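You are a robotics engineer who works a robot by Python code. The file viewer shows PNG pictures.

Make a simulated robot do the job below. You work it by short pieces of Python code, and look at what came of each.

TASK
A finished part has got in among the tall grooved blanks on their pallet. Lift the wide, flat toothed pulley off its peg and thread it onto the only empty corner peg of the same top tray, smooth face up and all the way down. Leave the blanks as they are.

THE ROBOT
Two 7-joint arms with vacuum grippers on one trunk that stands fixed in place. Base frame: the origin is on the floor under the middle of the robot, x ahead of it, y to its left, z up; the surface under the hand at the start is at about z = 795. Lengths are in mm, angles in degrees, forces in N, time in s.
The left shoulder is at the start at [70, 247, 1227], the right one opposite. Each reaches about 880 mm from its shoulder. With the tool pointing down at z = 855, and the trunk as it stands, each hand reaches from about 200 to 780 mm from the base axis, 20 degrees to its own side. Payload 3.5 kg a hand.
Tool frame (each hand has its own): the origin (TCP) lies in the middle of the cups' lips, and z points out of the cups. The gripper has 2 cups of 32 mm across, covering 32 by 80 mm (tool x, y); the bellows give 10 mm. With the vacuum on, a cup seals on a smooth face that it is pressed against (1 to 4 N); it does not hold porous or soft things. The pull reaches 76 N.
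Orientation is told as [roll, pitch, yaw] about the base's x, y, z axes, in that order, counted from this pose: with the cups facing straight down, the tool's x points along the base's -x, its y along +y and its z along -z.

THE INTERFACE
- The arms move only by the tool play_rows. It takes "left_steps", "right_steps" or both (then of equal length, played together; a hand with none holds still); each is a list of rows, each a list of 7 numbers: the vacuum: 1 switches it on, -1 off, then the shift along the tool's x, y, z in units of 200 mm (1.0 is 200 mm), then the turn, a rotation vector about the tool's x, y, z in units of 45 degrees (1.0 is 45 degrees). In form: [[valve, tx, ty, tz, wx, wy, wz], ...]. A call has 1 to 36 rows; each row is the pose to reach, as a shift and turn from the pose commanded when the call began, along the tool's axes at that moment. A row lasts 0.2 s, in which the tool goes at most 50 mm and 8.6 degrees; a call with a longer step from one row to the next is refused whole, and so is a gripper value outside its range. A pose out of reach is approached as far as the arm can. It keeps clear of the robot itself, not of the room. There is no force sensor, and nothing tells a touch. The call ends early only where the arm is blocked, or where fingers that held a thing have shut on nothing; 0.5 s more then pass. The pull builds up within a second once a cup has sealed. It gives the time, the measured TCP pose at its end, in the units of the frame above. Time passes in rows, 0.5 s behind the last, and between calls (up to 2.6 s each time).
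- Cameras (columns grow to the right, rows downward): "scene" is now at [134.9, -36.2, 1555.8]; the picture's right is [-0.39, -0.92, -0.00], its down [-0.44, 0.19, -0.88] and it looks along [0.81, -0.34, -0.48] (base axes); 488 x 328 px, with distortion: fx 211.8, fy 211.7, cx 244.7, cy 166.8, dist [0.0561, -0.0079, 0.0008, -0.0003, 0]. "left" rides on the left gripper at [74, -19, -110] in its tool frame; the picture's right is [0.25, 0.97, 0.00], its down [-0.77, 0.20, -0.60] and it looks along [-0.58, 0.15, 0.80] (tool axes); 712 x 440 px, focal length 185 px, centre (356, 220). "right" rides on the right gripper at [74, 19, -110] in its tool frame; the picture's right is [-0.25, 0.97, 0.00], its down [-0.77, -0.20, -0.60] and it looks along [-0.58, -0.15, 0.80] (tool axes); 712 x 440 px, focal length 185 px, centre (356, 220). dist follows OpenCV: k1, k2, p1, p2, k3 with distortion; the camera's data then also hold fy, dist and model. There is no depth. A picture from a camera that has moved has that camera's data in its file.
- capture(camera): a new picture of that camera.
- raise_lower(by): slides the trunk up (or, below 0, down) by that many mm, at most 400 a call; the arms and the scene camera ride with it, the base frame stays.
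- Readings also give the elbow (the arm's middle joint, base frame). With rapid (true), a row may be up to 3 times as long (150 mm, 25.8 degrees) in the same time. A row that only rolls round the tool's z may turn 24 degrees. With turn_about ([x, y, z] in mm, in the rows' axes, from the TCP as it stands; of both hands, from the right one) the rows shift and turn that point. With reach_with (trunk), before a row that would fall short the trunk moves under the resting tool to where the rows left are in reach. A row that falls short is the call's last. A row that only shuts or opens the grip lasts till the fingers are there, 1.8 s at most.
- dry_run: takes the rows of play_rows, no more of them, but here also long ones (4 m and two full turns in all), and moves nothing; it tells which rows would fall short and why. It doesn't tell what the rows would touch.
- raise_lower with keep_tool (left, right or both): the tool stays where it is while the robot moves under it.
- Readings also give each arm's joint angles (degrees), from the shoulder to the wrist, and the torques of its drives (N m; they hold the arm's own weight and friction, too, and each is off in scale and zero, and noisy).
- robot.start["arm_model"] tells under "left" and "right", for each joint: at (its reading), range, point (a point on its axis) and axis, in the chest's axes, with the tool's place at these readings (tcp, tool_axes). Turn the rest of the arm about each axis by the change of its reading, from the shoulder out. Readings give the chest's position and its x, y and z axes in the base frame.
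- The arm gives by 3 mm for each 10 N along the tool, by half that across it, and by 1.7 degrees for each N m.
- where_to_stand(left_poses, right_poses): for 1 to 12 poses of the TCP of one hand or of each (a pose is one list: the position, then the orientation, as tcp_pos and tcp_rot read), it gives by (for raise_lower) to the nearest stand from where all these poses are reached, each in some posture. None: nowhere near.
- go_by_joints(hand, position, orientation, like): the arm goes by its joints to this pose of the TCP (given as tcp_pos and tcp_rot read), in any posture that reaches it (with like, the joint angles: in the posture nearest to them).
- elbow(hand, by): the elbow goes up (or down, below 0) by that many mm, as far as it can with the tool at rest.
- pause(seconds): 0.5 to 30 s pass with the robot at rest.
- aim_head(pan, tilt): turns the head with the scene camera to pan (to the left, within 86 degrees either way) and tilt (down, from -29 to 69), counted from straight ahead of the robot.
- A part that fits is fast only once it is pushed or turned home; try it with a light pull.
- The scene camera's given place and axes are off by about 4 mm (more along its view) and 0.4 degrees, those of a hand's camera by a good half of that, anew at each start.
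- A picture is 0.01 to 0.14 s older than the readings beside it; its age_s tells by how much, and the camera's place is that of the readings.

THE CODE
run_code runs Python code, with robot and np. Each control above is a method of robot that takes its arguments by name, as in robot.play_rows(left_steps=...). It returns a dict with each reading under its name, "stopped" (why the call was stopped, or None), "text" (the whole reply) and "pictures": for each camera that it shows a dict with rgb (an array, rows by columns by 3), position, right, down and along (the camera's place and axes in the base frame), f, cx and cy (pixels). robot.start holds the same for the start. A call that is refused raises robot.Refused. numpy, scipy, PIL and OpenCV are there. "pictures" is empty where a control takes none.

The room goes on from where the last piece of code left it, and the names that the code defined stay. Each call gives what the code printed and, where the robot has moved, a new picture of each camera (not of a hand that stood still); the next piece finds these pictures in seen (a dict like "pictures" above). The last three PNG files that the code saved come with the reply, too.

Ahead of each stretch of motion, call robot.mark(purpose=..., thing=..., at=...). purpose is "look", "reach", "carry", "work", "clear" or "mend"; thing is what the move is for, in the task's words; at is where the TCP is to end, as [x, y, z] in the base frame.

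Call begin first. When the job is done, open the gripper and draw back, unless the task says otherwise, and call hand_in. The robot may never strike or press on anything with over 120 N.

Request:
begin()

```text
The code runs in /workdir/runs/start0.
time: 0.0
left_tcp_pos: [498.3, -42.0, 1203.3]
left_tcp_rot: [0.0, 0.0, -0.1]
left_joint angles: [142.0, -7.6, 55.8, 82.3, 54.3, -56.3, 2.1]
left_joint torques: [22.16, 5.08, 3.88, -7.12, -0.03, -0.06, 0.0]
left_elbow: [300.0, 174.4, 1490.1]
right_tcp_pos: [420.2, -476.1, 1166.1]
right_tcp_rot: [-0.1, 0.1, 0.0]
right_joint angles: [151.7, -2.1, -51.2, 111.1, -34.2, -46.3, -21.0]
right_joint torques: [15.57, -5.18, -4.61, -5.93, -0.03, -0.06, 0.08]
right_elbow: [257.1, -260.3, 1530.7]
trunk travel left (down, up): [-723.0, 117.0]
chest position: [0.0, -0.8, 1226.5]
chest axes: [[1.0, 0.0, -0.0001], [0.0, 1.0, 0.0001], [0.0001, -0.0001, 1.0]]
head pan, tilt: [-23.0, 28.7]
at 0 s; pictures: scene, right, left
```

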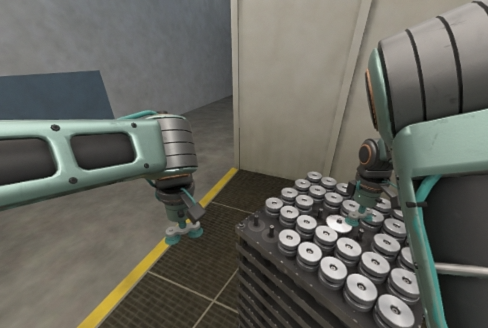

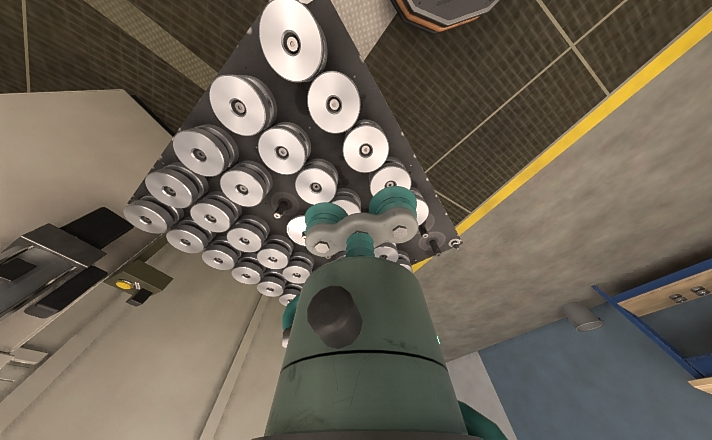

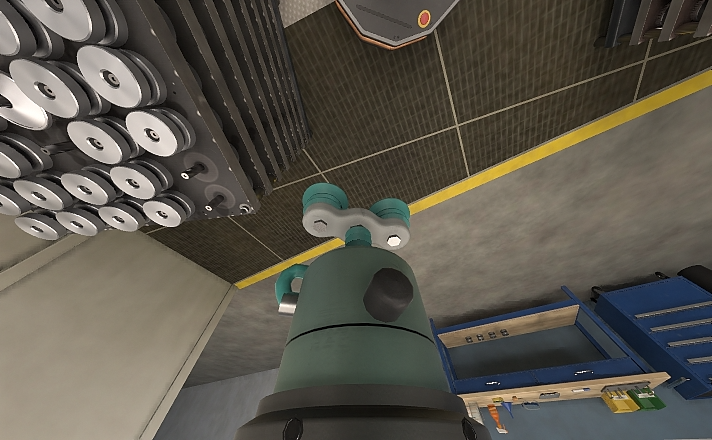

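```python
from PIL import Image
import cv2
print(robot.start.keys())
P=robot.start['pictures']
for k,v in P.items():
    print(k,{a:b for a,b in v.items() if a!='rgb'})
def crop(p,box,s,name):
    im=Image.fromarray(p['rgb']).crop(box); im=im.resize((im.width*s,im.height*s),Image.BICUBIC); im.save(name)
crop(P['scene'],(225,150,445,328),5,'a.png')
crop(P['right'],(110,0,480,310),3,'b.png')
crop(P['left'],(0,0,290,250),4,'c.png')
print(robot.start['arm_model'])
```

```text
dict_keys(['stopped', 'text', 'time', 'left_tcp_pos', 'left_tcp_rot', 'left_joint angles', 'left_joint torques', 'left_elbow', 'right_tcp_pos', 'right_tcp_rot', 'right_joint angles', 'right_joint torques', 'right_elbow', 'trunk travel left (down, up)', 'chest position', 'chest axes', 'head pan, tilt', 'pictures', 'arm_model'])
scene {'position': array([ 134.9,  -36.2, 1555.8]), 'right': array([-3.913e-01, -9.203e-01, -1.000e-04]), 'down': array([-0.4425,  0.1882, -0.8768]), 'along': array([ 0.8069, -0.343 , -0.4808]), 'f': 211.8, 'cx': 244.7, 'cy': 166.8, 'fy': 211.7, 'dist': array([ 0.0561, -0.0079,  0.0008, -0.0003,  0.    ]), 'model': 'radial', 'age_s': 0.036}
right {'position': array([ 346.1, -458. , 1274.6]), 'right': array([ 0.2543,  0.9671, -0.002 ]), 'down': array([ 0.7709, -0.2014,  0.6043]), 'along': array([ 0.5841, -0.1552, -0.7968]), 'f': 184.7, 'cx': 356.0, 'cy': 220.0, 'age_s': 0.049}
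left {'position': array([ 423.9,  -60.6, 1312.9]), 'right': array([-0.2521,  0.9677,  0.0015]), 'down': array([0.7713, 0.2001, 0.6043]), 'along': array([ 0.5844,  0.1535, -0.7967]), 'f': 184.7, 'cx': 356.0, 'cy': 220.0, 'age_s': 0.026}
{'left': {'at': [142.04, -7.55, 55.77, 82.31, 54.32, -56.35, 2.12], 'range': [[-66.0, 170.0], [-23.0, 147.0], [-147.0, 147.0], [2.0, 144.0], [-84.0, 84.0], [-115.0, 115.0], [-172.0, 172.0]], 'point': [[69.8, 174.4, 0.1], [69.8, 246.9, 0.0], [135.2, 232.8, 83.8], [299.3, 174.5, 265.9], [433.0, -38.6, 209.1], [497.7, -41.0, 166.0], [497.7, -41.0, 111.0]], 'axis': [[0.0, -1.0, 0.0001], [-0.7886, 0.0001, 0.6149], [-0.6096, 0.1313, -0.7817], [0.6974, 0.5576, -0.4502], [0.5537, -0.0204, 0.8325], [-0.0371, -0.9993, 0.0001], [-0.0001, 0.0001, 1.0]], 'slides': [False, False, False, False, False, False, False], 'tcp': [497.7, -41.1, -24.0], 'tool_axes': [[-1.0, 0.0001, -0.0001], [0.0001, 1.0, -0.0001], [0.0001, -0.0001, -1.0]]}, 'right': {'at': [151.7, -2.08, -51.22, 111.11, -34.16, -46.27, -21.0], 'range': [[-66.0, 170.0], [-23.0, 147.0], [-147.0, 147.0], [2.0, 144.0], [-84.0, 84.0], [-115.0, 115.0], [-172.0, 172.0]], 'point': [[69.8, -174.0, 0.1], [69.8, -246.5, 0.1], [120.6, -242.6, 94.4], [256.6, -257.8, 306.0], [367.9, -454.9, 182.4], [420.3, -475.1, 128.7], [420.3, -475.3, 73.7]], 'axis': [[0.0, -1.0, 0.0001], [0.8805, -0.0001, -0.474], [0.4737, 0.0364, 0.88], [0.6757, 0.6259, -0.3895], [-0.6453, 0.2467, -0.723], [-0.359, -0.9333, 0.002], [-0.0002, -0.0021, -1.0]], 'slides': [False, False, False, False, False, False, False], 'tcp': [420.3, -475.5, -61.3], 'tool_axes': [[-1.0, 0.0007, 0.0002], [0.0007, 1.0, -0.0021], [-0.0002, -0.0021, -1.0]]}}
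at 0 s; pictures: a.png, b.png, c.png
```

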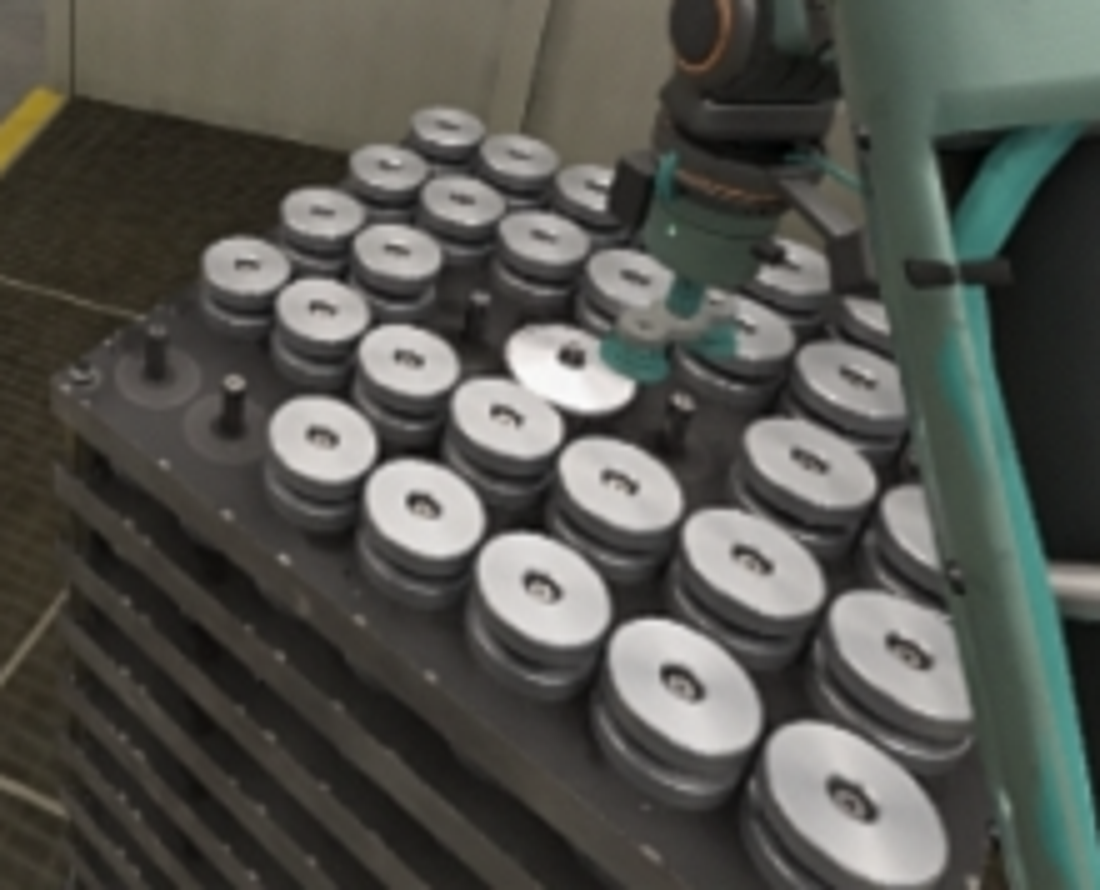

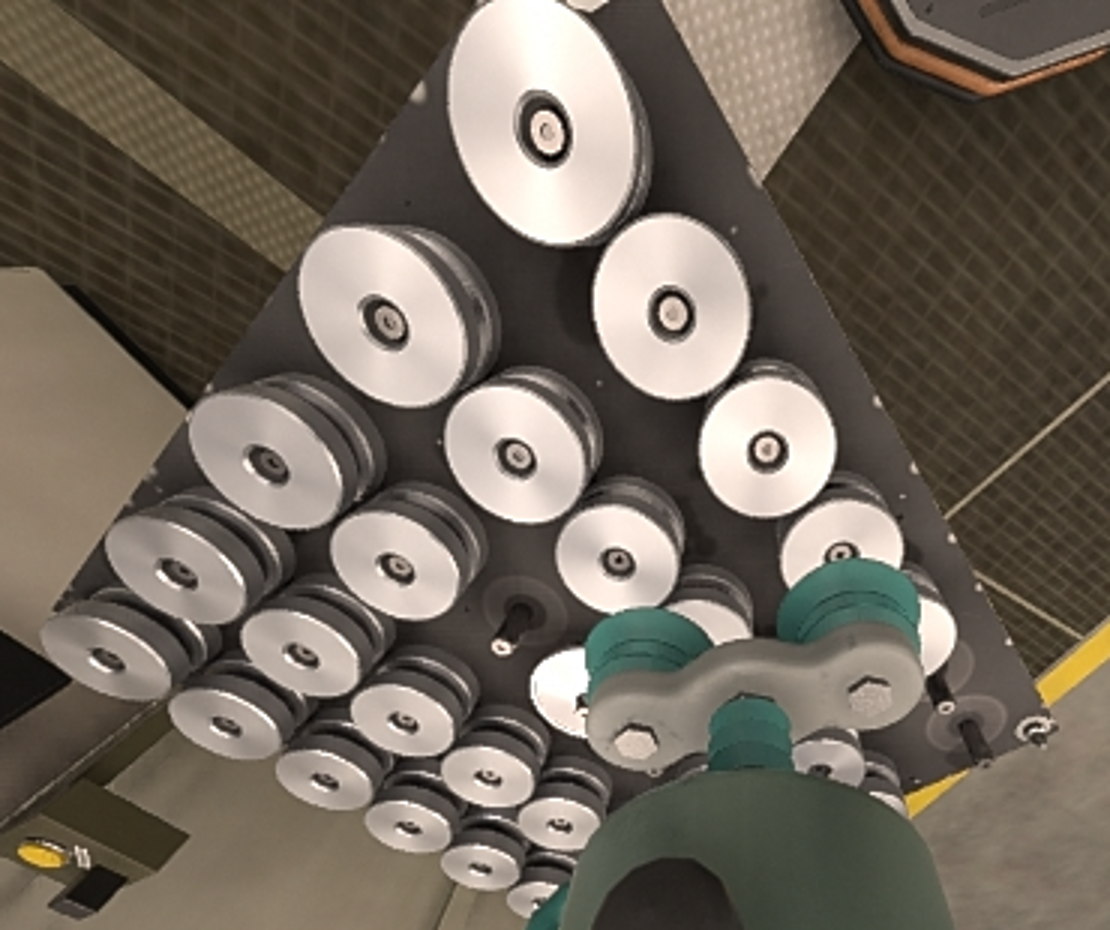

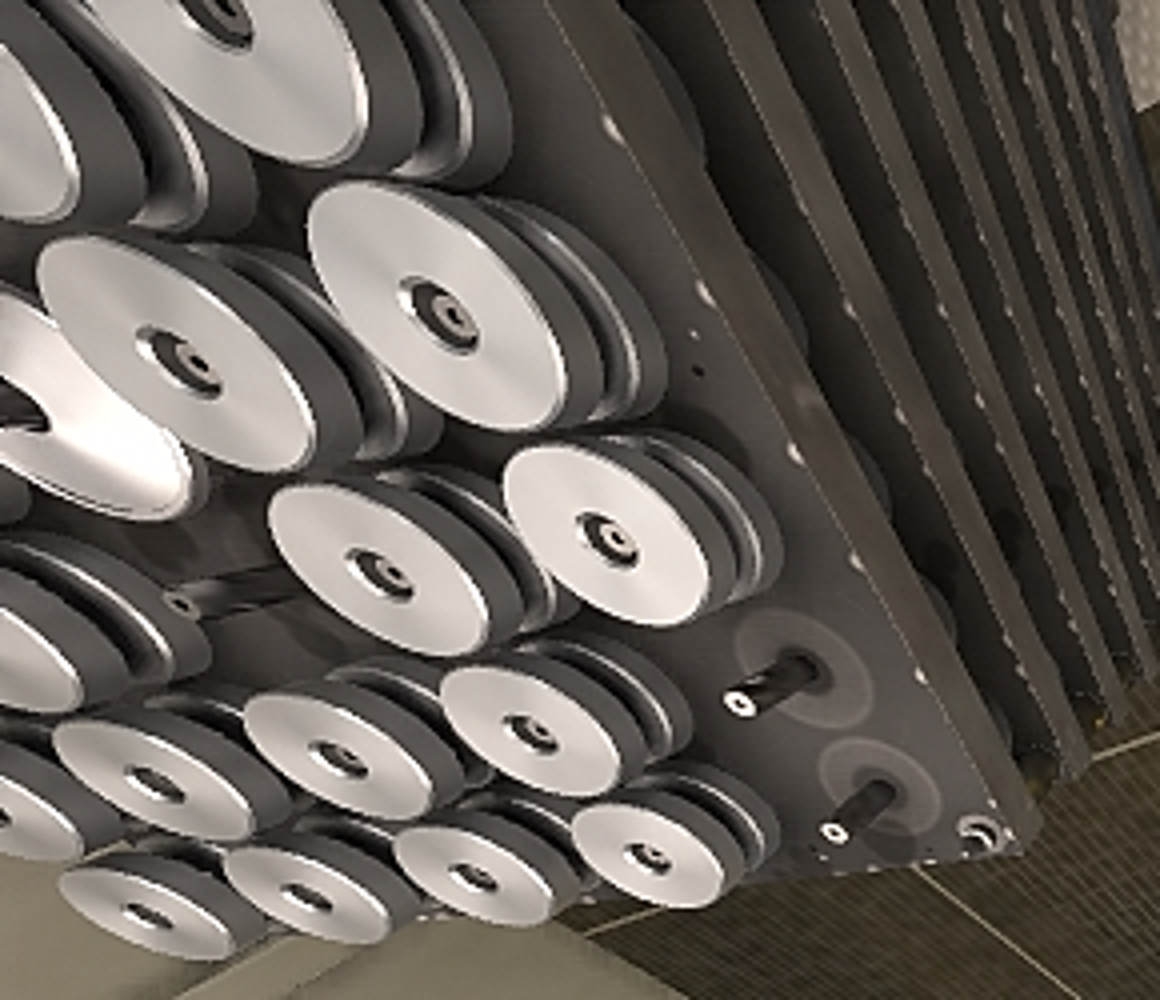

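```python
def ray(p,u,v):
    if 'dist' in p:
        K=np.array([[p['f'],0,p['cx']],[0,p['fy'],p['cy']],[0,0,1]])
        x,y=cv2.undistortPoints(np.array([[[u,v]]],float),K,np.array(p['dist'],float))[0,0]
    else: x,y=(u-p['cx'])/p['f'],(v-p['cy'])/p['f']
    d=x*np.array(p['right'])+y*np.array(p['down'])+np.array(p['along'])
    return np.array(p['position'],float),d/np.linalg.norm(d)
def proj(p,X):
    X=np.atleast_2d(X)-p['position']
    c=np.stack([X@p['right'],X@p['down'],X@p['along']],1)
    if 'dist' in p:
        K=np.array([[p['f'],0,p['cx']],[0,p['fy'],p['cy']],[0,0,1]])
        return cv2.projectPoints(c,np.zeros(3),np.zeros(3),K,np.array(p['dist'],float))[0][:,0]
    return np.stack([p['cx']+p['f']*c[:,0]/c[:,2],p['cy']+p['f']*c[:,1]/c[:,2]],1)
def tri(rs):
    A=np.zeros((3,3));b=np.zeros(3)
    for o,d in rs:
        M=np.eye(3)-np.outer(d,d);A+=M;b+=M@o
    X=np.linalg.solve(A,b)
    return X,[round(float(np.linalg.norm(np.cross(X-o,d))),1) for o,d in rs]
def onz(r,z):
    o,d=r;return o+d*(z-o[2])/d[2]
S=lambda u,v:ray(P['scene'],225+u/5-.5,150+v/5-.5)
R=lambda u,v:ray(P['right'],110+u/3-.5,v/3-.5)
L=lambda u,v:ray(P['left'],u/4-.5,v/4-.5)
pts={'00':[S(850,800),R(545,129)],'10':[S(682,685),R(672,313)],'20':[S(541,588),R(767,450)],'30':[S(423,505),R(841,553),L(439,315)],
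'40':[S(322,437),L(606,540)],'50top':[S(234,382),R(947,707),L(740,704)],'60top':[S(155,330),R(985,763),L(834,832)],
'01':[S(908,650),R(385,322)],'11':[S(751,560),R(516,456)],'21':[S(619,483),R(619,560)],'31':[S(506,417),L(180,362)],'41':[S(408,358),L(380,575)],'51':[S(322,307),L(530,735)],'61':[S(246,264),L(647,857)],
'22top':[S(683,402),R(503,647)],'42top':[S(478,297),L(181,604)],'12':[S(810,460),R(398,567)],'52':[S(397,250),L(338,757)],'62':[S(322,211),L(473,877)],
'50base':[S(230,422),R(932,672),L(803,668)],'60base':[S(156,372),R(966,722),L(882,793)]}
np.set_printoptions(precision=1,suppress=True)
for k,v in pts.items(): print(k,*tri(v))
```

```text
00 [ 285.8 -531.4  941.9] [1.0, 1.0]
10 [ 363.4 -500.1  943.5] [2.1, 2.1]
20 [ 440.4 -468.2  947.3] [2.1, 2.1]
30 [ 518.1 -437.2  946.9] [2.7, 1.3, 2.0]
40 [ 601.8 -415.4  936.5] [1.0, 1.0]
50top [ 672.2 -375.   944. ] [3.9, 1.8, 3.3]
60top [ 749.8 -344.5  942.8] [3.0, 0.8, 2.9]
01 [ 330.6 -645.9  939.7] [1.3, 1.3]
11 [ 408.1 -612.4  942.1] [2.1, 2.1]
21 [ 482.  -575.7  950.6] [2.5, 2.5]
31 [ 567.4 -559.2  935.4] [0.4, 0.4]
41 [ 648.6 -530.5  933.8] [0.5, 0.5]
51 [ 731.4 -502.3  931. ] [1.0, 1.0]
61 [ 814.1 -473.5  927. ] [1.2, 1.2]
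22top [ 525.  -684.3  947.6] [4.1, 4.1]
42top [ 692.7 -640.9  929.2] [0.0, 0.0]
12 [ 454.3 -728.7  937.7] [3.3, 3.3]
52 [ 774.3 -614.7  930.8] [0.4, 0.4]
62 [ 858.6 -587.   927.9] [0.7, 0.7]
50base [ 672.1 -374.1  898.3] [4.8, 2.3, 5.5]
60base [ 750.1 -345.3  893.8] [4.7, 1.8, 3.5]
at 0 s; pictures: none, as the robot has not moved
```

```python
crop(P['scene'],(310,195,375,250),16,'a.png')
crop(P['right'],(260,180,330,260),14,'b.png')
crop(P['left'],(0,55,90,175),10,'c.png')
```

```text
at 0 s; pictures: a.png, b.png, c.png
```

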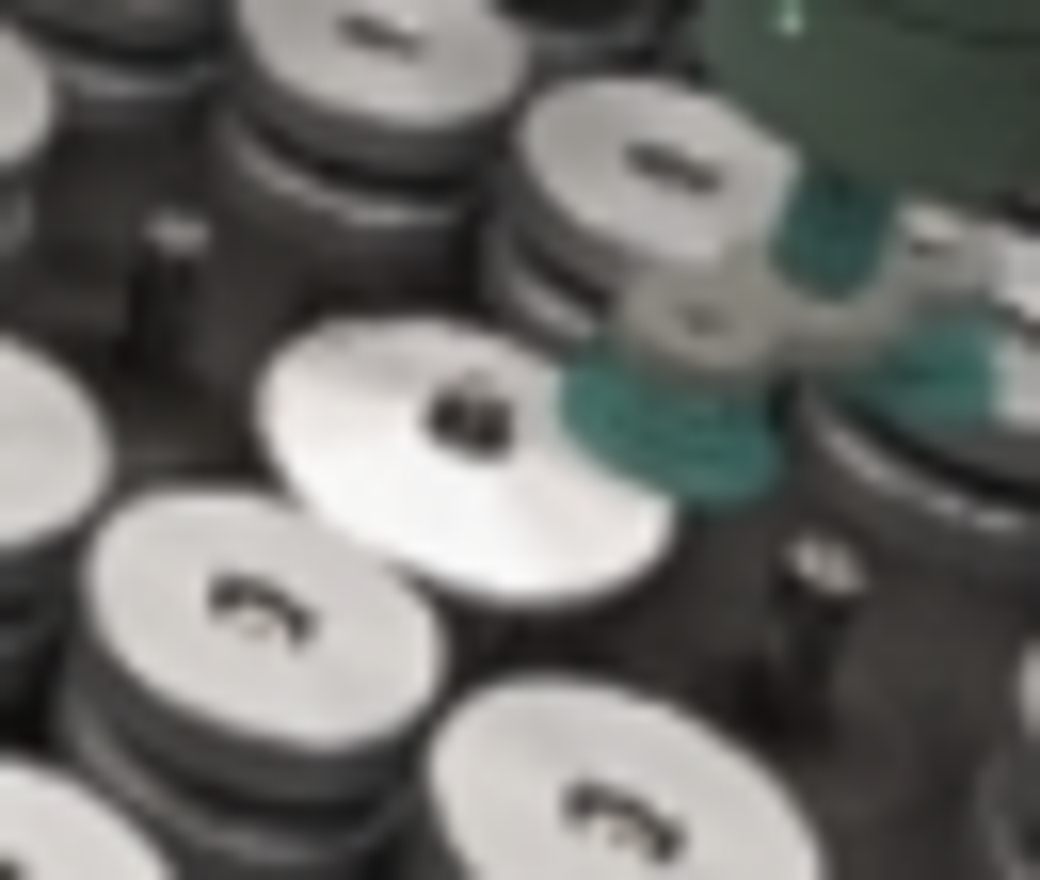

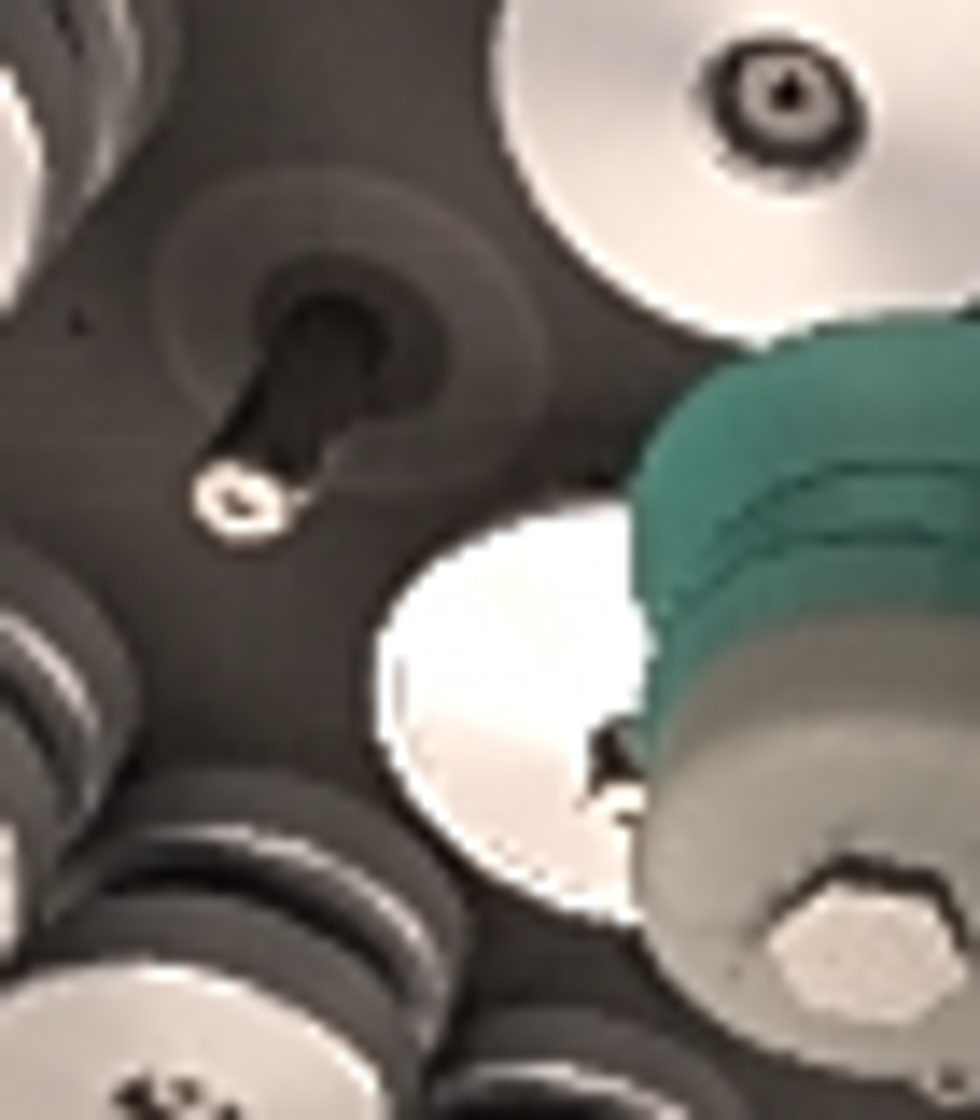

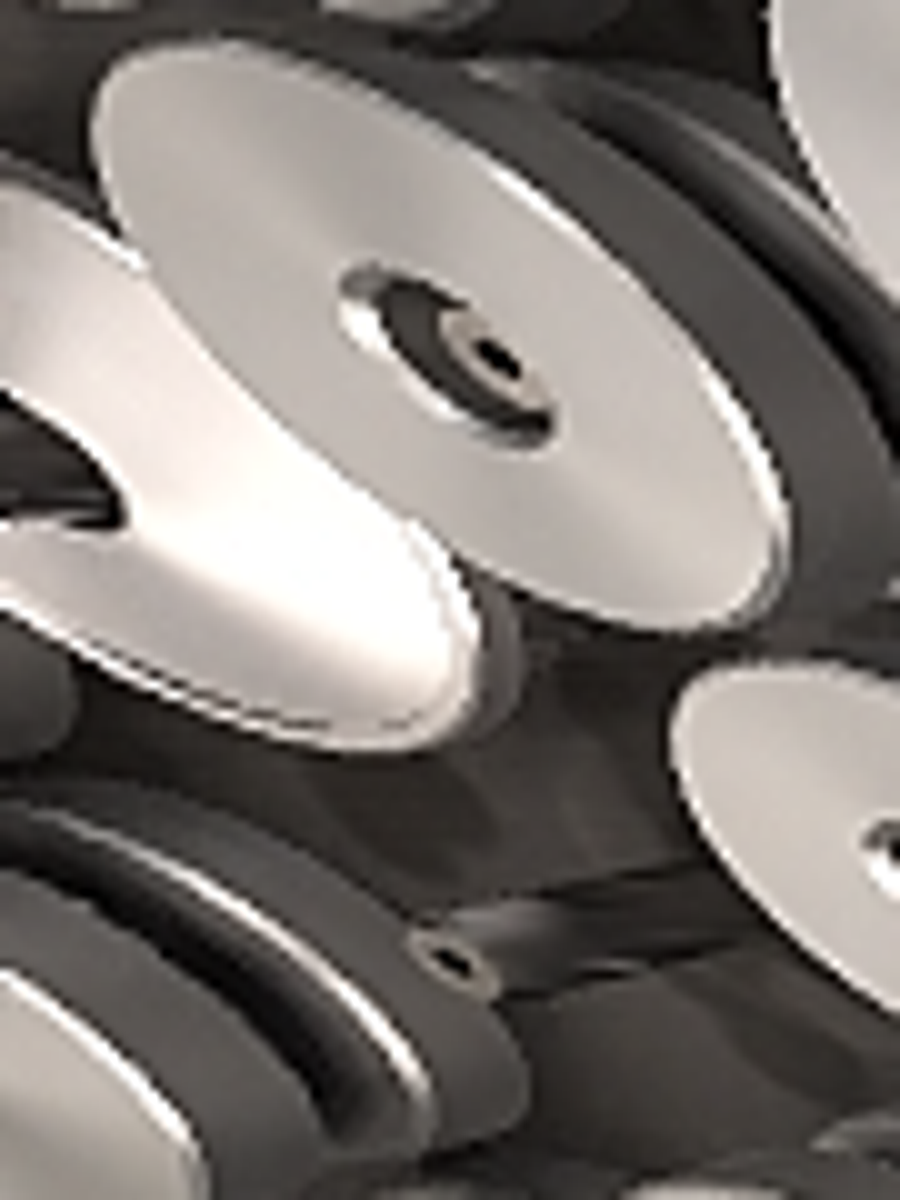

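```python
from scipy.optimize import least_squares
from scipy.spatial.transform import Rotation as Rot
from scipy import ndimage as ndi
def adj(p,e):
    q=dict(p);M=np.stack([p['right'],p['down'],p['along']],1)
    U,_,Vt=np.linalg.svd(M);M=U@Vt
    q['position']=np.array(p['position'])+M@e[:3]
    M2=M@Rot.from_rotvec(np.radians(e[3:6])).as_matrix()
    q['right'],q['down'],q['along']=M2.T
    return q
Sp=lambda u,v:('scene',225+u/5-.5,150+v/5-.5)
Rp=lambda u,v:('right',110+u/3-.5,v/3-.5)
Lp=lambda u,v:('left',u/4-.5,v/4-.5)
obs={(0,0,'b'):[Sp(850,800),Rp(545,129)],(1,0,'b'):[Sp(682,685),Rp(672,313)],(2,0,'b'):[Sp(541,588),Rp(767,450)],(3,0,'b'):[Sp(423,505),Rp(841,553),Lp(439,315)],
(4,0,'b'):[Sp(322,437),Lp(606,540)],(5,0,'p'):[Sp(234,382),Rp(947,707),Lp(740,704)],(6,0,'p'):[Sp(155,330),Rp(985,763),Lp(834,832)],
(0,1,'b'):[Sp(908,650),Rp(385,322)],(1,1,'b'):[Sp(751,560),Rp(516,456)],(2,1,'b'):[Sp(619,483),Rp(619,560)],(3,1,'b'):[Sp(506,417),Lp(180,362)],(4,1,'b'):[Sp(408,358),Lp(380,575)],(5,1,'b'):[Sp(322,307),Lp(530,735)],(6,1,'b'):[Sp(246,264),Lp(647,857)],
(2,2,'p'):[Sp(683,402),Rp(503,647)],(4,2,'p'):[Sp(478,297),Lp(181,604)],(1,2,'b'):[Sp(810,460),Rp(398,567)],(5,2,'b'):[Sp(397,250),Lp(338,757)],(6,2,'b'):[Sp(322,211),Lp(473,877)],
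(0,2,'b'):[Rp(268,463)],(0,3,'b'):[Rp(178,572)],(0,4,'b'):[Rp(107,658)],(6,3,'b'):[Sp(388,165),Lp(306,897)],(6,4,'b'):[Sp(446,126),Lp(148,915)],(1,3,'b'):[Sp(858,378),Rp(301,654)],
(5,0,'t'):[Sp(230,422),Rp(932,672),Lp(803,668)],(6,0,'t'):[Sp(156,372),Rp(966,722),Lp(882,793)]}
def G(g,i,j):
    t=np.radians(g[2]);a=np.array([np.cos(t),np.sin(t)]);b=np.array([np.sin(t),-np.cos(t)])
    return g[:2]+(i-3)*g[3]*a+(j-2)*g[4]*b
names=['scene','right','left'];sig={'scene':[3,3,5,.35,.35,.35],'right':[1.7,1.7,2.5,.2,.2,.2],'left':[1.7,1.7,2.5,.2,.2,.2]}
def res(x,pc):
    g=x[:5];z={'b':x[5],'p':x[6],'t':x[7]};r=[]
    C={n:adj(P[n],x[8+6*k:14+6*k]) for k,n in enumerate(names)}
    for (i,j,t),l in obs.items():
        X=np.r_[G(g,i,j),z[t]]
        for n,u,v in l: r+=list((proj(C[n],X)[0]-[u+pc,v+pc])/.5)
    for k,n in enumerate(names): r+=list(x[8+6*k:14+6*k]/sig[n])
    return np.array(r)
np.set_printoptions(precision=2,suppress=True)
for pc in (0,.5):
    s=least_squares(res,np.r_[610,-665,21,84,122,941,938,895,np.zeros(18)],args=(pc,),loss='soft_l1')
    print(pc,s.cost,s.x[:8],s.x[8:].reshape(3,6),G(s.x,6,0))
print(s.fun*.5)
x0=s.x
```

```text
0 18.636461701169708 [ 606.15 -654.88   21.8    82.86  117.93  949.24  943.75  895.3 ] [[-1.14 -0.25  2.7  -0.16 -0.32 -0.55]
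 [-0.26 -0.36  0.71  0.07  0.11  0.11]
 [ 0.08  0.14 -1.36 -0.08 -0.16 -0.01]] [ 749.35 -343.56]
0.5 18.74037789693308 [ 606.78 -653.74   21.85   82.87  117.87  949.8   944.34  895.91] [[-1.65 -1.18  0.24 -0.04 -0.51 -0.53]
 [-0.01 -0.57  0.84  0.1   0.09  0.1 ]
 [-0.35 -0.01 -0.95 -0.07 -0.16 -0.02]] [ 749.81 -342.42]
[ 0.36 -0.04 -0.04 -0.23 -0.12 -0.46  0.15 -0.14 -0.05 -0.35  0.19 -0.01
 -0.11  0.09  0.08  1.12  0.07 -0.1  -0.13 -0.07  0.2   0.04 -0.15  0.08
 -0.41 -0.42 -0.22 -0.07  0.32  0.04  0.14  0.05 -0.08  0.17  0.2   0.45
  0.15 -0.2   0.09 -0.07  0.05  0.24 -0.03 -0.22 -0.49  0.56 -0.08 -0.29
  0.05 -0.14 -0.09  0.05  0.08 -0.16 -0.08  0.22  0.1  -0.23 -0.1  -0.04
  0.03  0.32 -0.19 -0.11 -0.39 -0.55  0.33  0.03 -0.1  -0.16 -0.18  0.06
 -0.46 -0.02 -0.04 -0.12  0.1   0.49 -0.    0.03  0.17  0.24  0.08  0.12
  0.13  0.04  0.13  0.04  0.15  0.07  0.28 -0.04  0.33 -0.18 -0.26  0.01
 -0.1   0.02  0.41 -0.01 -0.08  1.   -1.   -1.24 -0.65  0.32 -0.21  0.29
  0.33  0.76 -0.24 -0.38 -0.28 -0.2   0.02 -0.06 -0.73 -0.76 -0.   -0.17
  0.17  0.26  0.23  0.25 -0.1  -0.   -0.19 -0.17 -0.41 -0.05]
at 0 s; pictures: none, as the robot has not moved
```

```python
s=least_squares(res,x0,args=(0,),loss='soft_l1');x0=s.x
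C={n:adj(P[n],x0[8+6*k:14+6*k]) for k,n in enumerate(names)}
rim={'scene':[(310+u/16-.5,195+v/16-.5) for u,v in [(258,410),(280,345),(350,318),(430,320),(520,345),(672,525),(640,575),(540,605),(450,590),(280,480)]],
'right':[(260+u/14-.5,180+v/14-.5) for u,v in [(620,502),(540,510),(450,555),(395,612),(375,680),(395,770),(460,850),(540,900),(620,922)]],
'left':[(u/10-.5,55+v/10-.5) for u,v in [(10,185),(70,210),(120,245),(455,570),(480,650),(450,728),(370,752),(250,738),(120,683),(10,615)]]}
def rr(x):
    return [np.linalg.norm(onz(ray(C[n],u,v),x[2])[:2]-x[:2])-x[3] for n in rim for u,v in rim[n]]
s=least_squares(rr,[606,-655,920,48]);print(s.x,s.fun)
print('peg top',tri([ray(C['scene'],310+478/16-.5,195+378/16-.5),ray(C['right'],260+628/14-.5,180+815/14-.5)]))
# blank radius
for u,v in [(594,305),(751,312),(665,213),(675,399)]:
    print(np.linalg.norm(onz(ray(C['right'],110+u/3-.5,v/3-.5),949.2)[:2]-G(x0,1,0)))
def rect(p,c,z,half,s):
    n=int(2*half*s);g=(np.arange(n)+.5)/s-half
    X=np.stack(np.broadcast_arrays(c[0]-g[:,None],c[1]-g[None,:],z),-1).reshape(-1,3)
    uv=proj(p,X).reshape(n,n,2).astype(np.float32)
    return cv2.remap(p['rgb'],uv[...,0],uv[...,1],cv2.INTER_CUBIC)
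Image.fromarray(rect(C['scene'],(606,-655),949,450,1.1)).save('a.png')
Image.fromarray(rect(C['right'],(606,-655),949,450,1.1)).save('b.png')
crop(P['scene'],(135,165,225,255),11,'c.png')
for yaw in (-90,-68,-45,-20,0,22,45,68,90):
    print(yaw,robot.where_to_stand(right_poses=[[606,-655,920,0,0,yaw],[606,-655,1020,0,0,yaw],[749,-343,1020,0,0,yaw],[749,-343,920,0,0,yaw]])['text'])
```

```text
[ 605.98 -653.62  923.54   50.26] [-1.78 -0.44 -0.37 -0.35  0.16 -0.11  0.88  3.32  3.27  1.09 -0.6  -0.66
 -1.68 -1.09 -0.59  0.28  1.08  1.49  0.44 -2.39 -0.48 -1.03  0.9  -0.05
 -1.23 -1.17  0.74  0.77 -0.4 ]
peg top (array([ 606.19, -654.52,  946.31]), [0.4, 0.4])
38.60945755069203
39.12200910305309
38.525505809757696
39.72630298619917
-90 by: None
-68 by: None
-45 by: None
-20 by: None
0 by: None
22 by: None
45 by: None
68 by: None
90 by: None
at 0 s; pictures: scene, a.png, b.png, c.png
```

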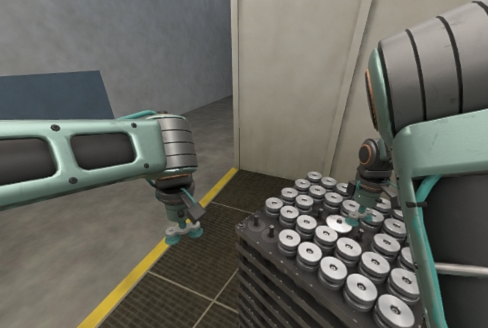

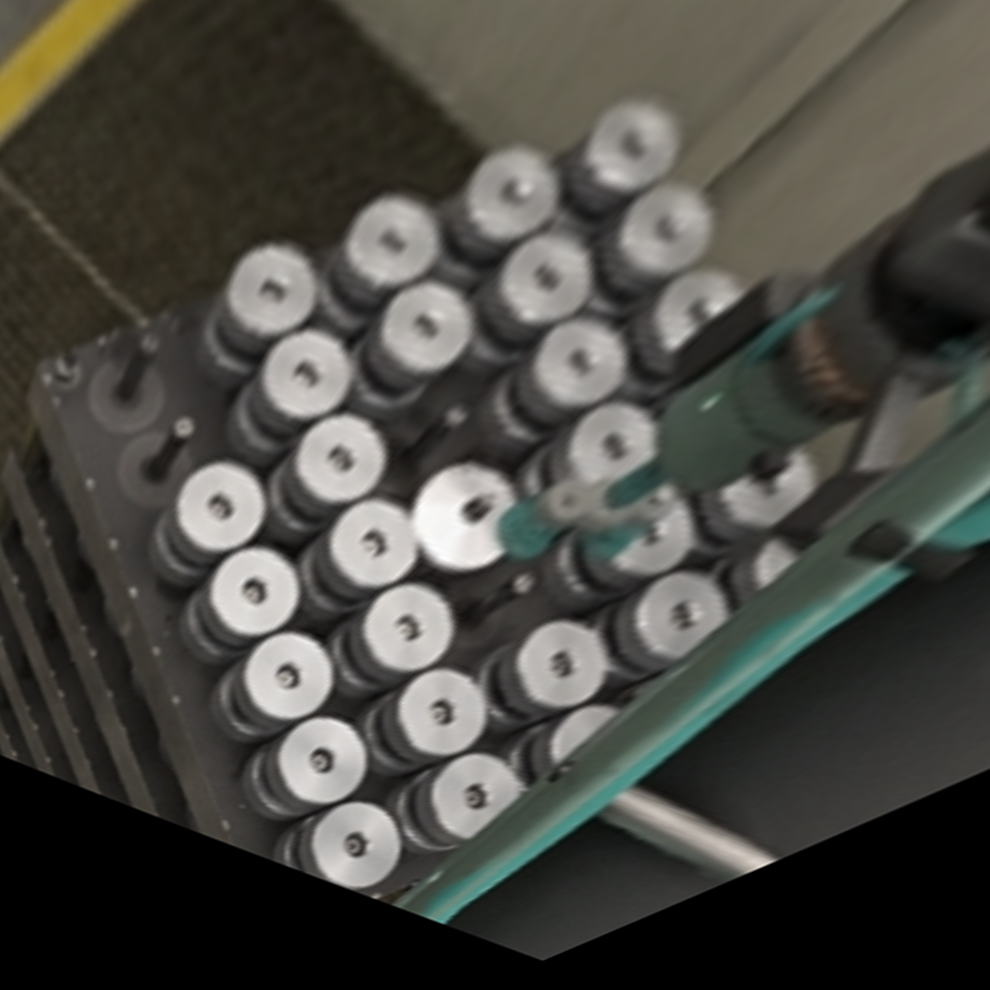

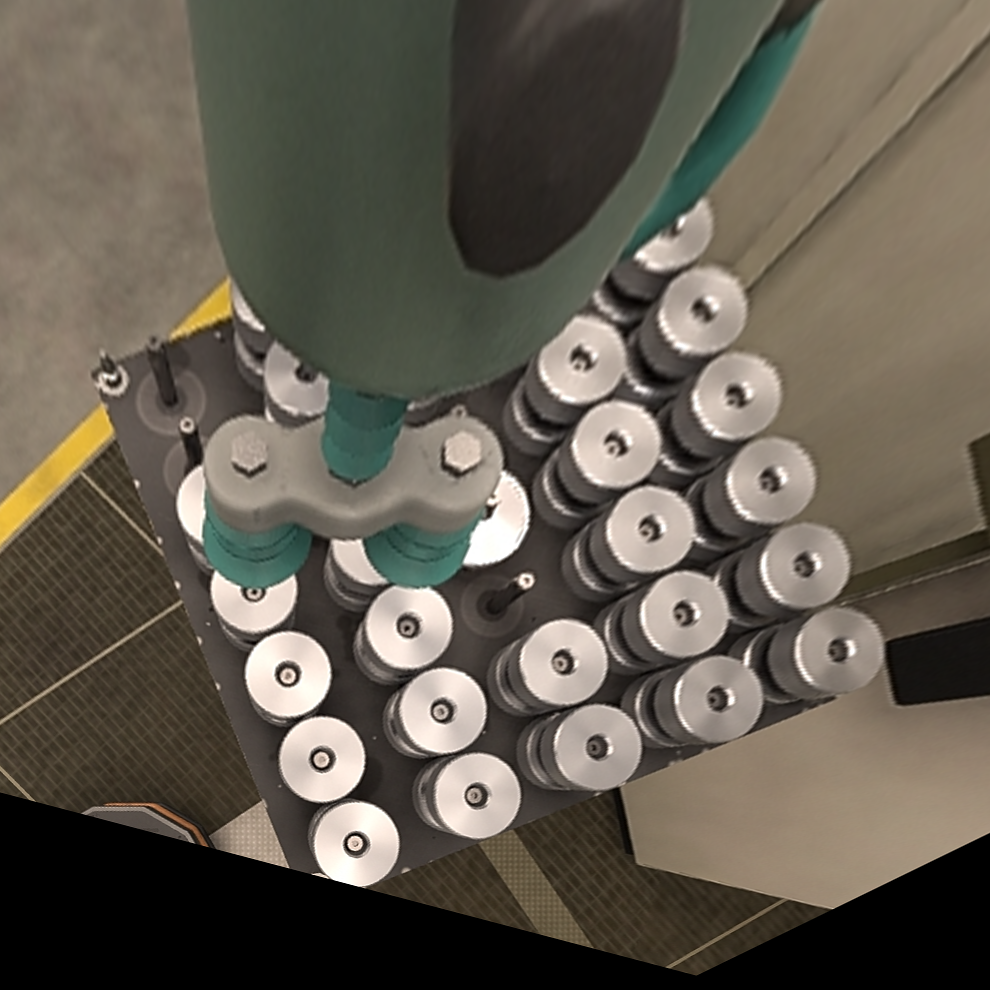

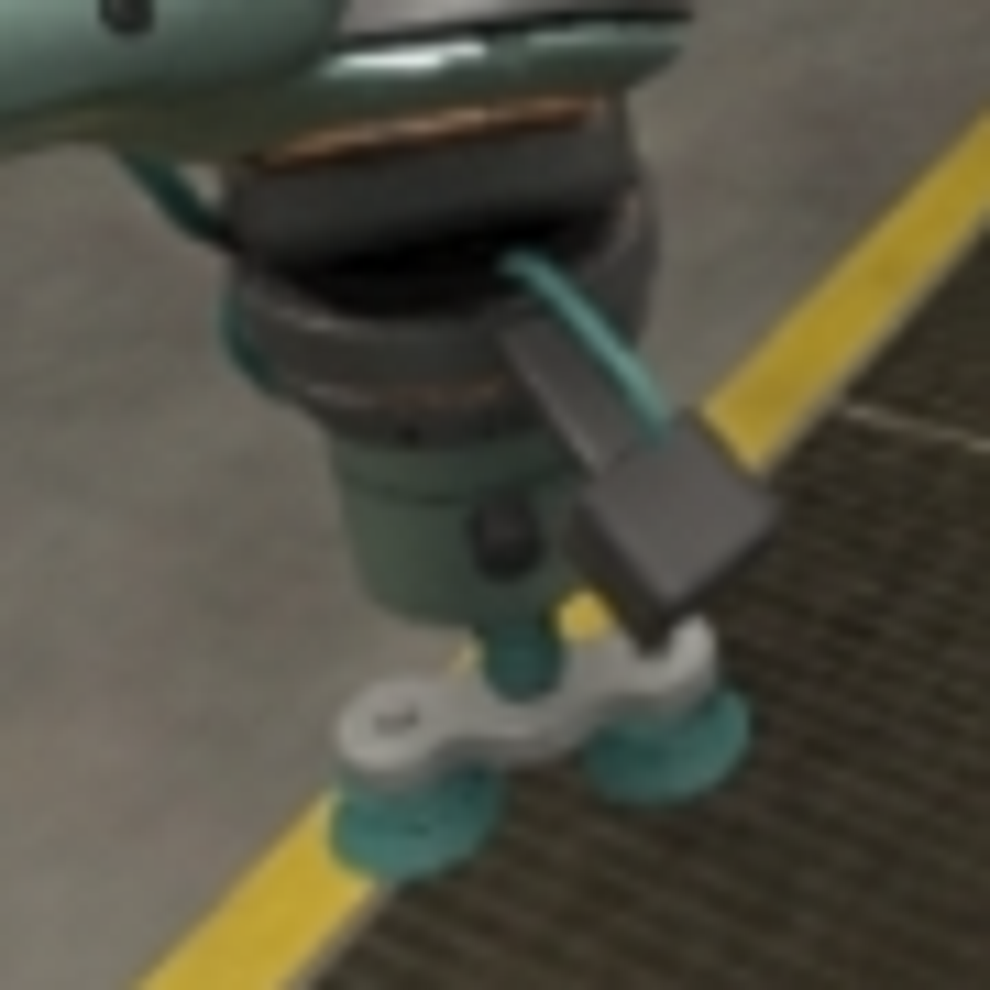

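```python
for p in ([606,-655,920],[606,-655,990],[606,-655,1020],[749,-343,920],[749,-343,985],[749,-343,1020],[739,-342,920],[739,-342,985],[730,-341,985]):
    print(p,[robot.where_to_stand(right_poses=[p+[0,0,y]])['text'] for y in (0,)], robot.where_to_stand(left_poses=[p+[0,0,-40]])['text'])
AM=robot.start['arm_model']['right']
def fk(q,m=AM):
    Rm=np.eye(3);t=np.zeros(3);pts=[]
    for k in range(7):
        pt=np.array(m['point'][k]);ax=np.array(m['axis'][k]);ax/=np.linalg.norm(ax)
        pts.append(Rm@pt+t)
        Rk=Rot.from_rotvec(ax*np.radians(q[k]-m['at'][k])).as_matrix()
        t=t+Rm@(pt-Rk@pt);Rm=Rm@Rk
    return Rm@np.array(m['tcp'])+t,Rm@np.array(m['tool_axes']).T,pts
for e in (2,5,10,15,20,25,30,40):
    q=list(AM['at']);q[3]=e;p=fk(q)[2];print(e,np.linalg.norm(p[5]-p[1]))
```

```text
[606, -655, 920] ['by: None'] by: None
[606, -655, 990] ['by: None'] by: None
[606, -655, 1020] ['by: None'] by: None
[749, -343, 920] ['by: None'] by: None
[749, -343, 985] ['by: None'] by: None
[749, -343, 1020] ['by: None'] by: None
[739, -342, 920] ['by: None'] by: None
[739, -342, 985] ['by: None'] by: None
[730, -341, 985] ['by: None'] by: None
2 679.9172672506065
5 681.0027643742009
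10 681.7818437527189
15 681.2722245697693
20 679.4748974037847
25 676.3933563235646
30 672.0335937654751
40 659.5158100568673
at 0 s; pictures: scene
```

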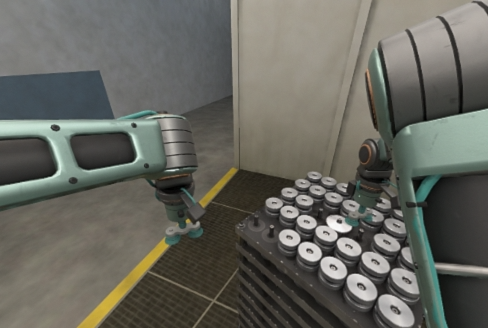

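```python
R0=np.diag([-1.,1,-1])
def Rof(rot): return Rot.from_euler('xyz',rot,degrees=True).as_matrix()@R0
cur=(np.array(robot.start['right_tcp_pos']),Rof(robot.start['right_tcp_rot']))
def row(v,pos,Rm,base=None):
    p0,Rb=base or cur
    return [v]+list(Rb.T@(np.array(pos)-p0)/200)+list(np.degrees(Rot.from_matrix(Rb.T@Rm).as_rotvec())/45)
for p in ([420,-476,1166],[550,-600,920],[580,-630,920],[595,-645,920],[700,-340,920],[715,-340,920]):
    print(p,robot.where_to_stand(right_poses=[p+[0,0,0]])['text'])
for p in ([606,-655,920],[606,-655,1000],[749,-343,920],[749,-343,1000],[729,-340,920]):
    print(p,robot.dry_run(right_steps=[row(-1,p,Rof([0,0,0]))])['text'])
```

```text
[420, -476, 1166] by: 0.0
[550, -600, 920] by: -100.0
[580, -630, 920] by: -100.0
[595, -645, 920] by: None
[700, -340, 920] by: -100.0
[715, -340, 920] by: -100.0
[606, -655, 920] every row is in reach
[606, -655, 1000] every row is in reach
[749, -343, 920] every row is in reach
[749, -343, 1000] every row is in reach
[729, -340, 920] every row is in reach
at 0 s; pictures: scene
```

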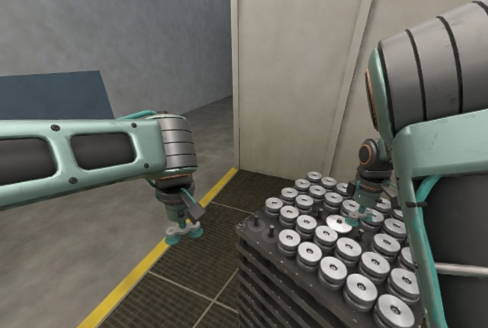

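```python
for z in (920,1000):
  for x in (752,756,760,765,770,780,800,830):
    p=[x,-344,z];print(p,robot.dry_run(right_steps=[row(-1,p,Rof([0,0,0]))])['text'])
r=robot.dry_run(right_steps=[row(-1,[749,-343,920],Rof([0,0,0]))]);print({k:v for k,v in r.items() if k!='pictures'})
```

```text
[752, -344, 920] right hand would fall short: row 1 (row 1: the arm is stretched; short by 6.0 mm and 0.0 degrees; the last pose is in reach with the trunk moved by -50.0 mm; with reach_with the robot looks for a place from which the rows are in reach)
[756, -344, 920] right hand would fall short: row 1 (row 1: the arm is stretched; short by 11.0 mm and 0.0 degrees; the last pose is in reach with the trunk moved by -100.0 mm; with reach_with the robot looks for a place from which the rows are in reach)
[760, -344, 920] right hand would fall short: row 1 (row 1: the arm is stretched; short by 16.0 mm and 0.0 degrees; no clear posture reaches the last pose from here; it does with the tool turned by [0.0, -30.0, 0.0] degrees about the base axes; with reach_with the robot looks for a place from which the rows are in reach)
[765, -344, 920] right hand would fall short: row 1 (row 1: the arm is stretched; short by 22.0 mm and 0.0 degrees; no clear posture reaches the last pose from here; it does with the tool turned by [0.0, -30.0, 0.0] degrees about the base axes; with reach_with the robot looks for a place from which the rows are in reach)
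[770, -344, 920] right hand would fall short: row 1 (row 1: the arm is stretched; short by 28.0 mm and 0.0 degrees; no clear posture reaches the last pose from here; it does with the tool turned by [0.0, -30.0, 0.0] degrees about the base axes; with reach_with the robot looks for a place from which the rows are in reach)
[780, -344, 920] right hand would fall short: row 1 (row 1: the arm is stretched; short by 40.0 mm and 0.0 degrees; no clear posture reaches the last pose from here; it does with the tool turned by [0.0, -30.0, 0.0] degrees about the base axes; with reach_with the robot looks for a place from which the rows are in reach)
[800, -344, 920] right hand would fall short: row 1 (row 1: the arm is stretched; short by 63.0 mm and 0.0 degrees; no clear posture reaches the last pose from here; with reach_with the robot looks for a place from which the rows are in reach)
[830, -344, 920] right hand would fall short: row 1 (row 1: the arm is stretched; short by 98.0 mm and 0.0 degrees; no clear posture reaches the last pose from here; with reach_with the robot looks for a place from which the rows are in reach)
[752, -344, 1000] every row is in reach
[756, -344, 1000] every row is in reach
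[760, -344, 1000] right hand would fall short: row 1 (row 1: the arm is stretched; short by 4.0 mm and 0.0 degrees; no clear posture reaches the last pose from here; it does with the tool turned by [0.0, -30.0, 0.0] degrees about the base axes; with reach_with the robot looks for a place from which the rows are in reach)
[765, -344, 1000] right hand would fall short: row 1 (row 1: the arm is stretched; short by 10.0 mm and 0.0 degrees; no clear posture reaches the last pose from here; it does with the tool turned by [0.0, -30.0, 0.0] degrees about the base axes; with reach_with the robot looks for a place from which the rows are in reach)
[770, -344, 1000] right hand would fall short: row 1 (row 1: the arm is stretched; short by 16.0 mm and 0.0 degrees; no clear posture reaches the last pose from here; it does with the tool turned by [0.0, -30.0, 0.0] degrees about the base axes; with reach_with the robot looks for a place from which the rows are in reach)
[780, -344, 1000] right hand would fall short: row 1 (row 1: the arm is stretched; short by 28.0 mm and 0.0 degrees; no clear posture reaches the last pose from here; it does with the tool turned by [0.0, -30.0, 0.0] degrees about the base axes; with reach_with the robot looks for a place from which the rows are in reach)
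[800, -344, 1000] right hand would fall short: row 1 (row 1: the arm is stretched; short by 52.0 mm and 0.0 degrees; no clear posture reaches the last pose from here; with reach_with the robot looks for a place from which the rows are in reach)
[830, -344, 1000] right hand would fall short: row 1 (row 1: the arm is stretched; short by 86.0 mm and 0.0 degrees; no clear posture reaches the last pose from here; with reach_with the robot looks for a place from which the rows are in reach)
{'stopped': None, 'text': 'every row is in reach', 'every row is in reach': ''}
at 0 s; pictures: scene
```

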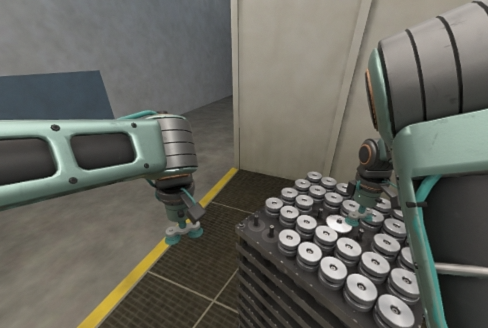

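```python
crop(P['right'],(295,175,430,275),8,'a.png')
crop(P['left'],(290,172,425,272),8,'b.png')
def toolcam(p,pos,Rm):
    q=dict(p);q['position']=Rm.T@(np.array(p['position'])-pos)
    for k in ('right','down','along'):q[k]=Rm.T@np.array(p[k])
    return q
TC=toolcam(P['right'],*cur);print({k:TC[k] for k in ('position','right','down','along')})
for u,v in [(110+637/3-.5,742/3-.5),(110+870/3-.5,694/3-.5)]:
    o,d=ray(TC,u,v);print(o-d*o[0]/d[0])
from PIL import ImageDraw
def over(p,box,s,curves,name):
    im=Image.fromarray(p['rgb']).crop(box); im=im.resize((im.width*s,im.height*s),Image.BICUBIC);d=ImageDraw.Draw(im)
    for X,col in curves:
        for u,v in proj(p,X):
            a,b=(u+.5-box[0])*s,(v+.5-box[1])*s;d.ellipse([a-1,b-1,a+1,b+1],fill=col)
    im.save(name)
def circ(c,r,n=60):
    t=np.linspace(0,2*np.pi,n,endpoint=False);return np.array(c)+r*np.stack([np.cos(t),np.sin(t),0*t],1)
over(TC,(295,175,430,275),8,[(circ([0,y,0],16),'red') for y in(-24,24)]+[(circ([0,y,-20],12),'yellow') for y in(-24,0,24)]+[(circ([0,y,-28],12),'blue') for y in(-24,0,24)],'c.png')
```

```text
{'position': array([  74.29,   17.91, -108.4 ]), 'right': array([-0.25,  0.97, -0.  ]), 'down': array([-0.77, -0.2 , -0.61]), 'along': array([-0.59, -0.15,  0.8 ])}
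[  0.   -23.46 -27.5 ]
[  0.    24.59 -26.58]
at 0 s; pictures: a.png, b.png, c.png
```

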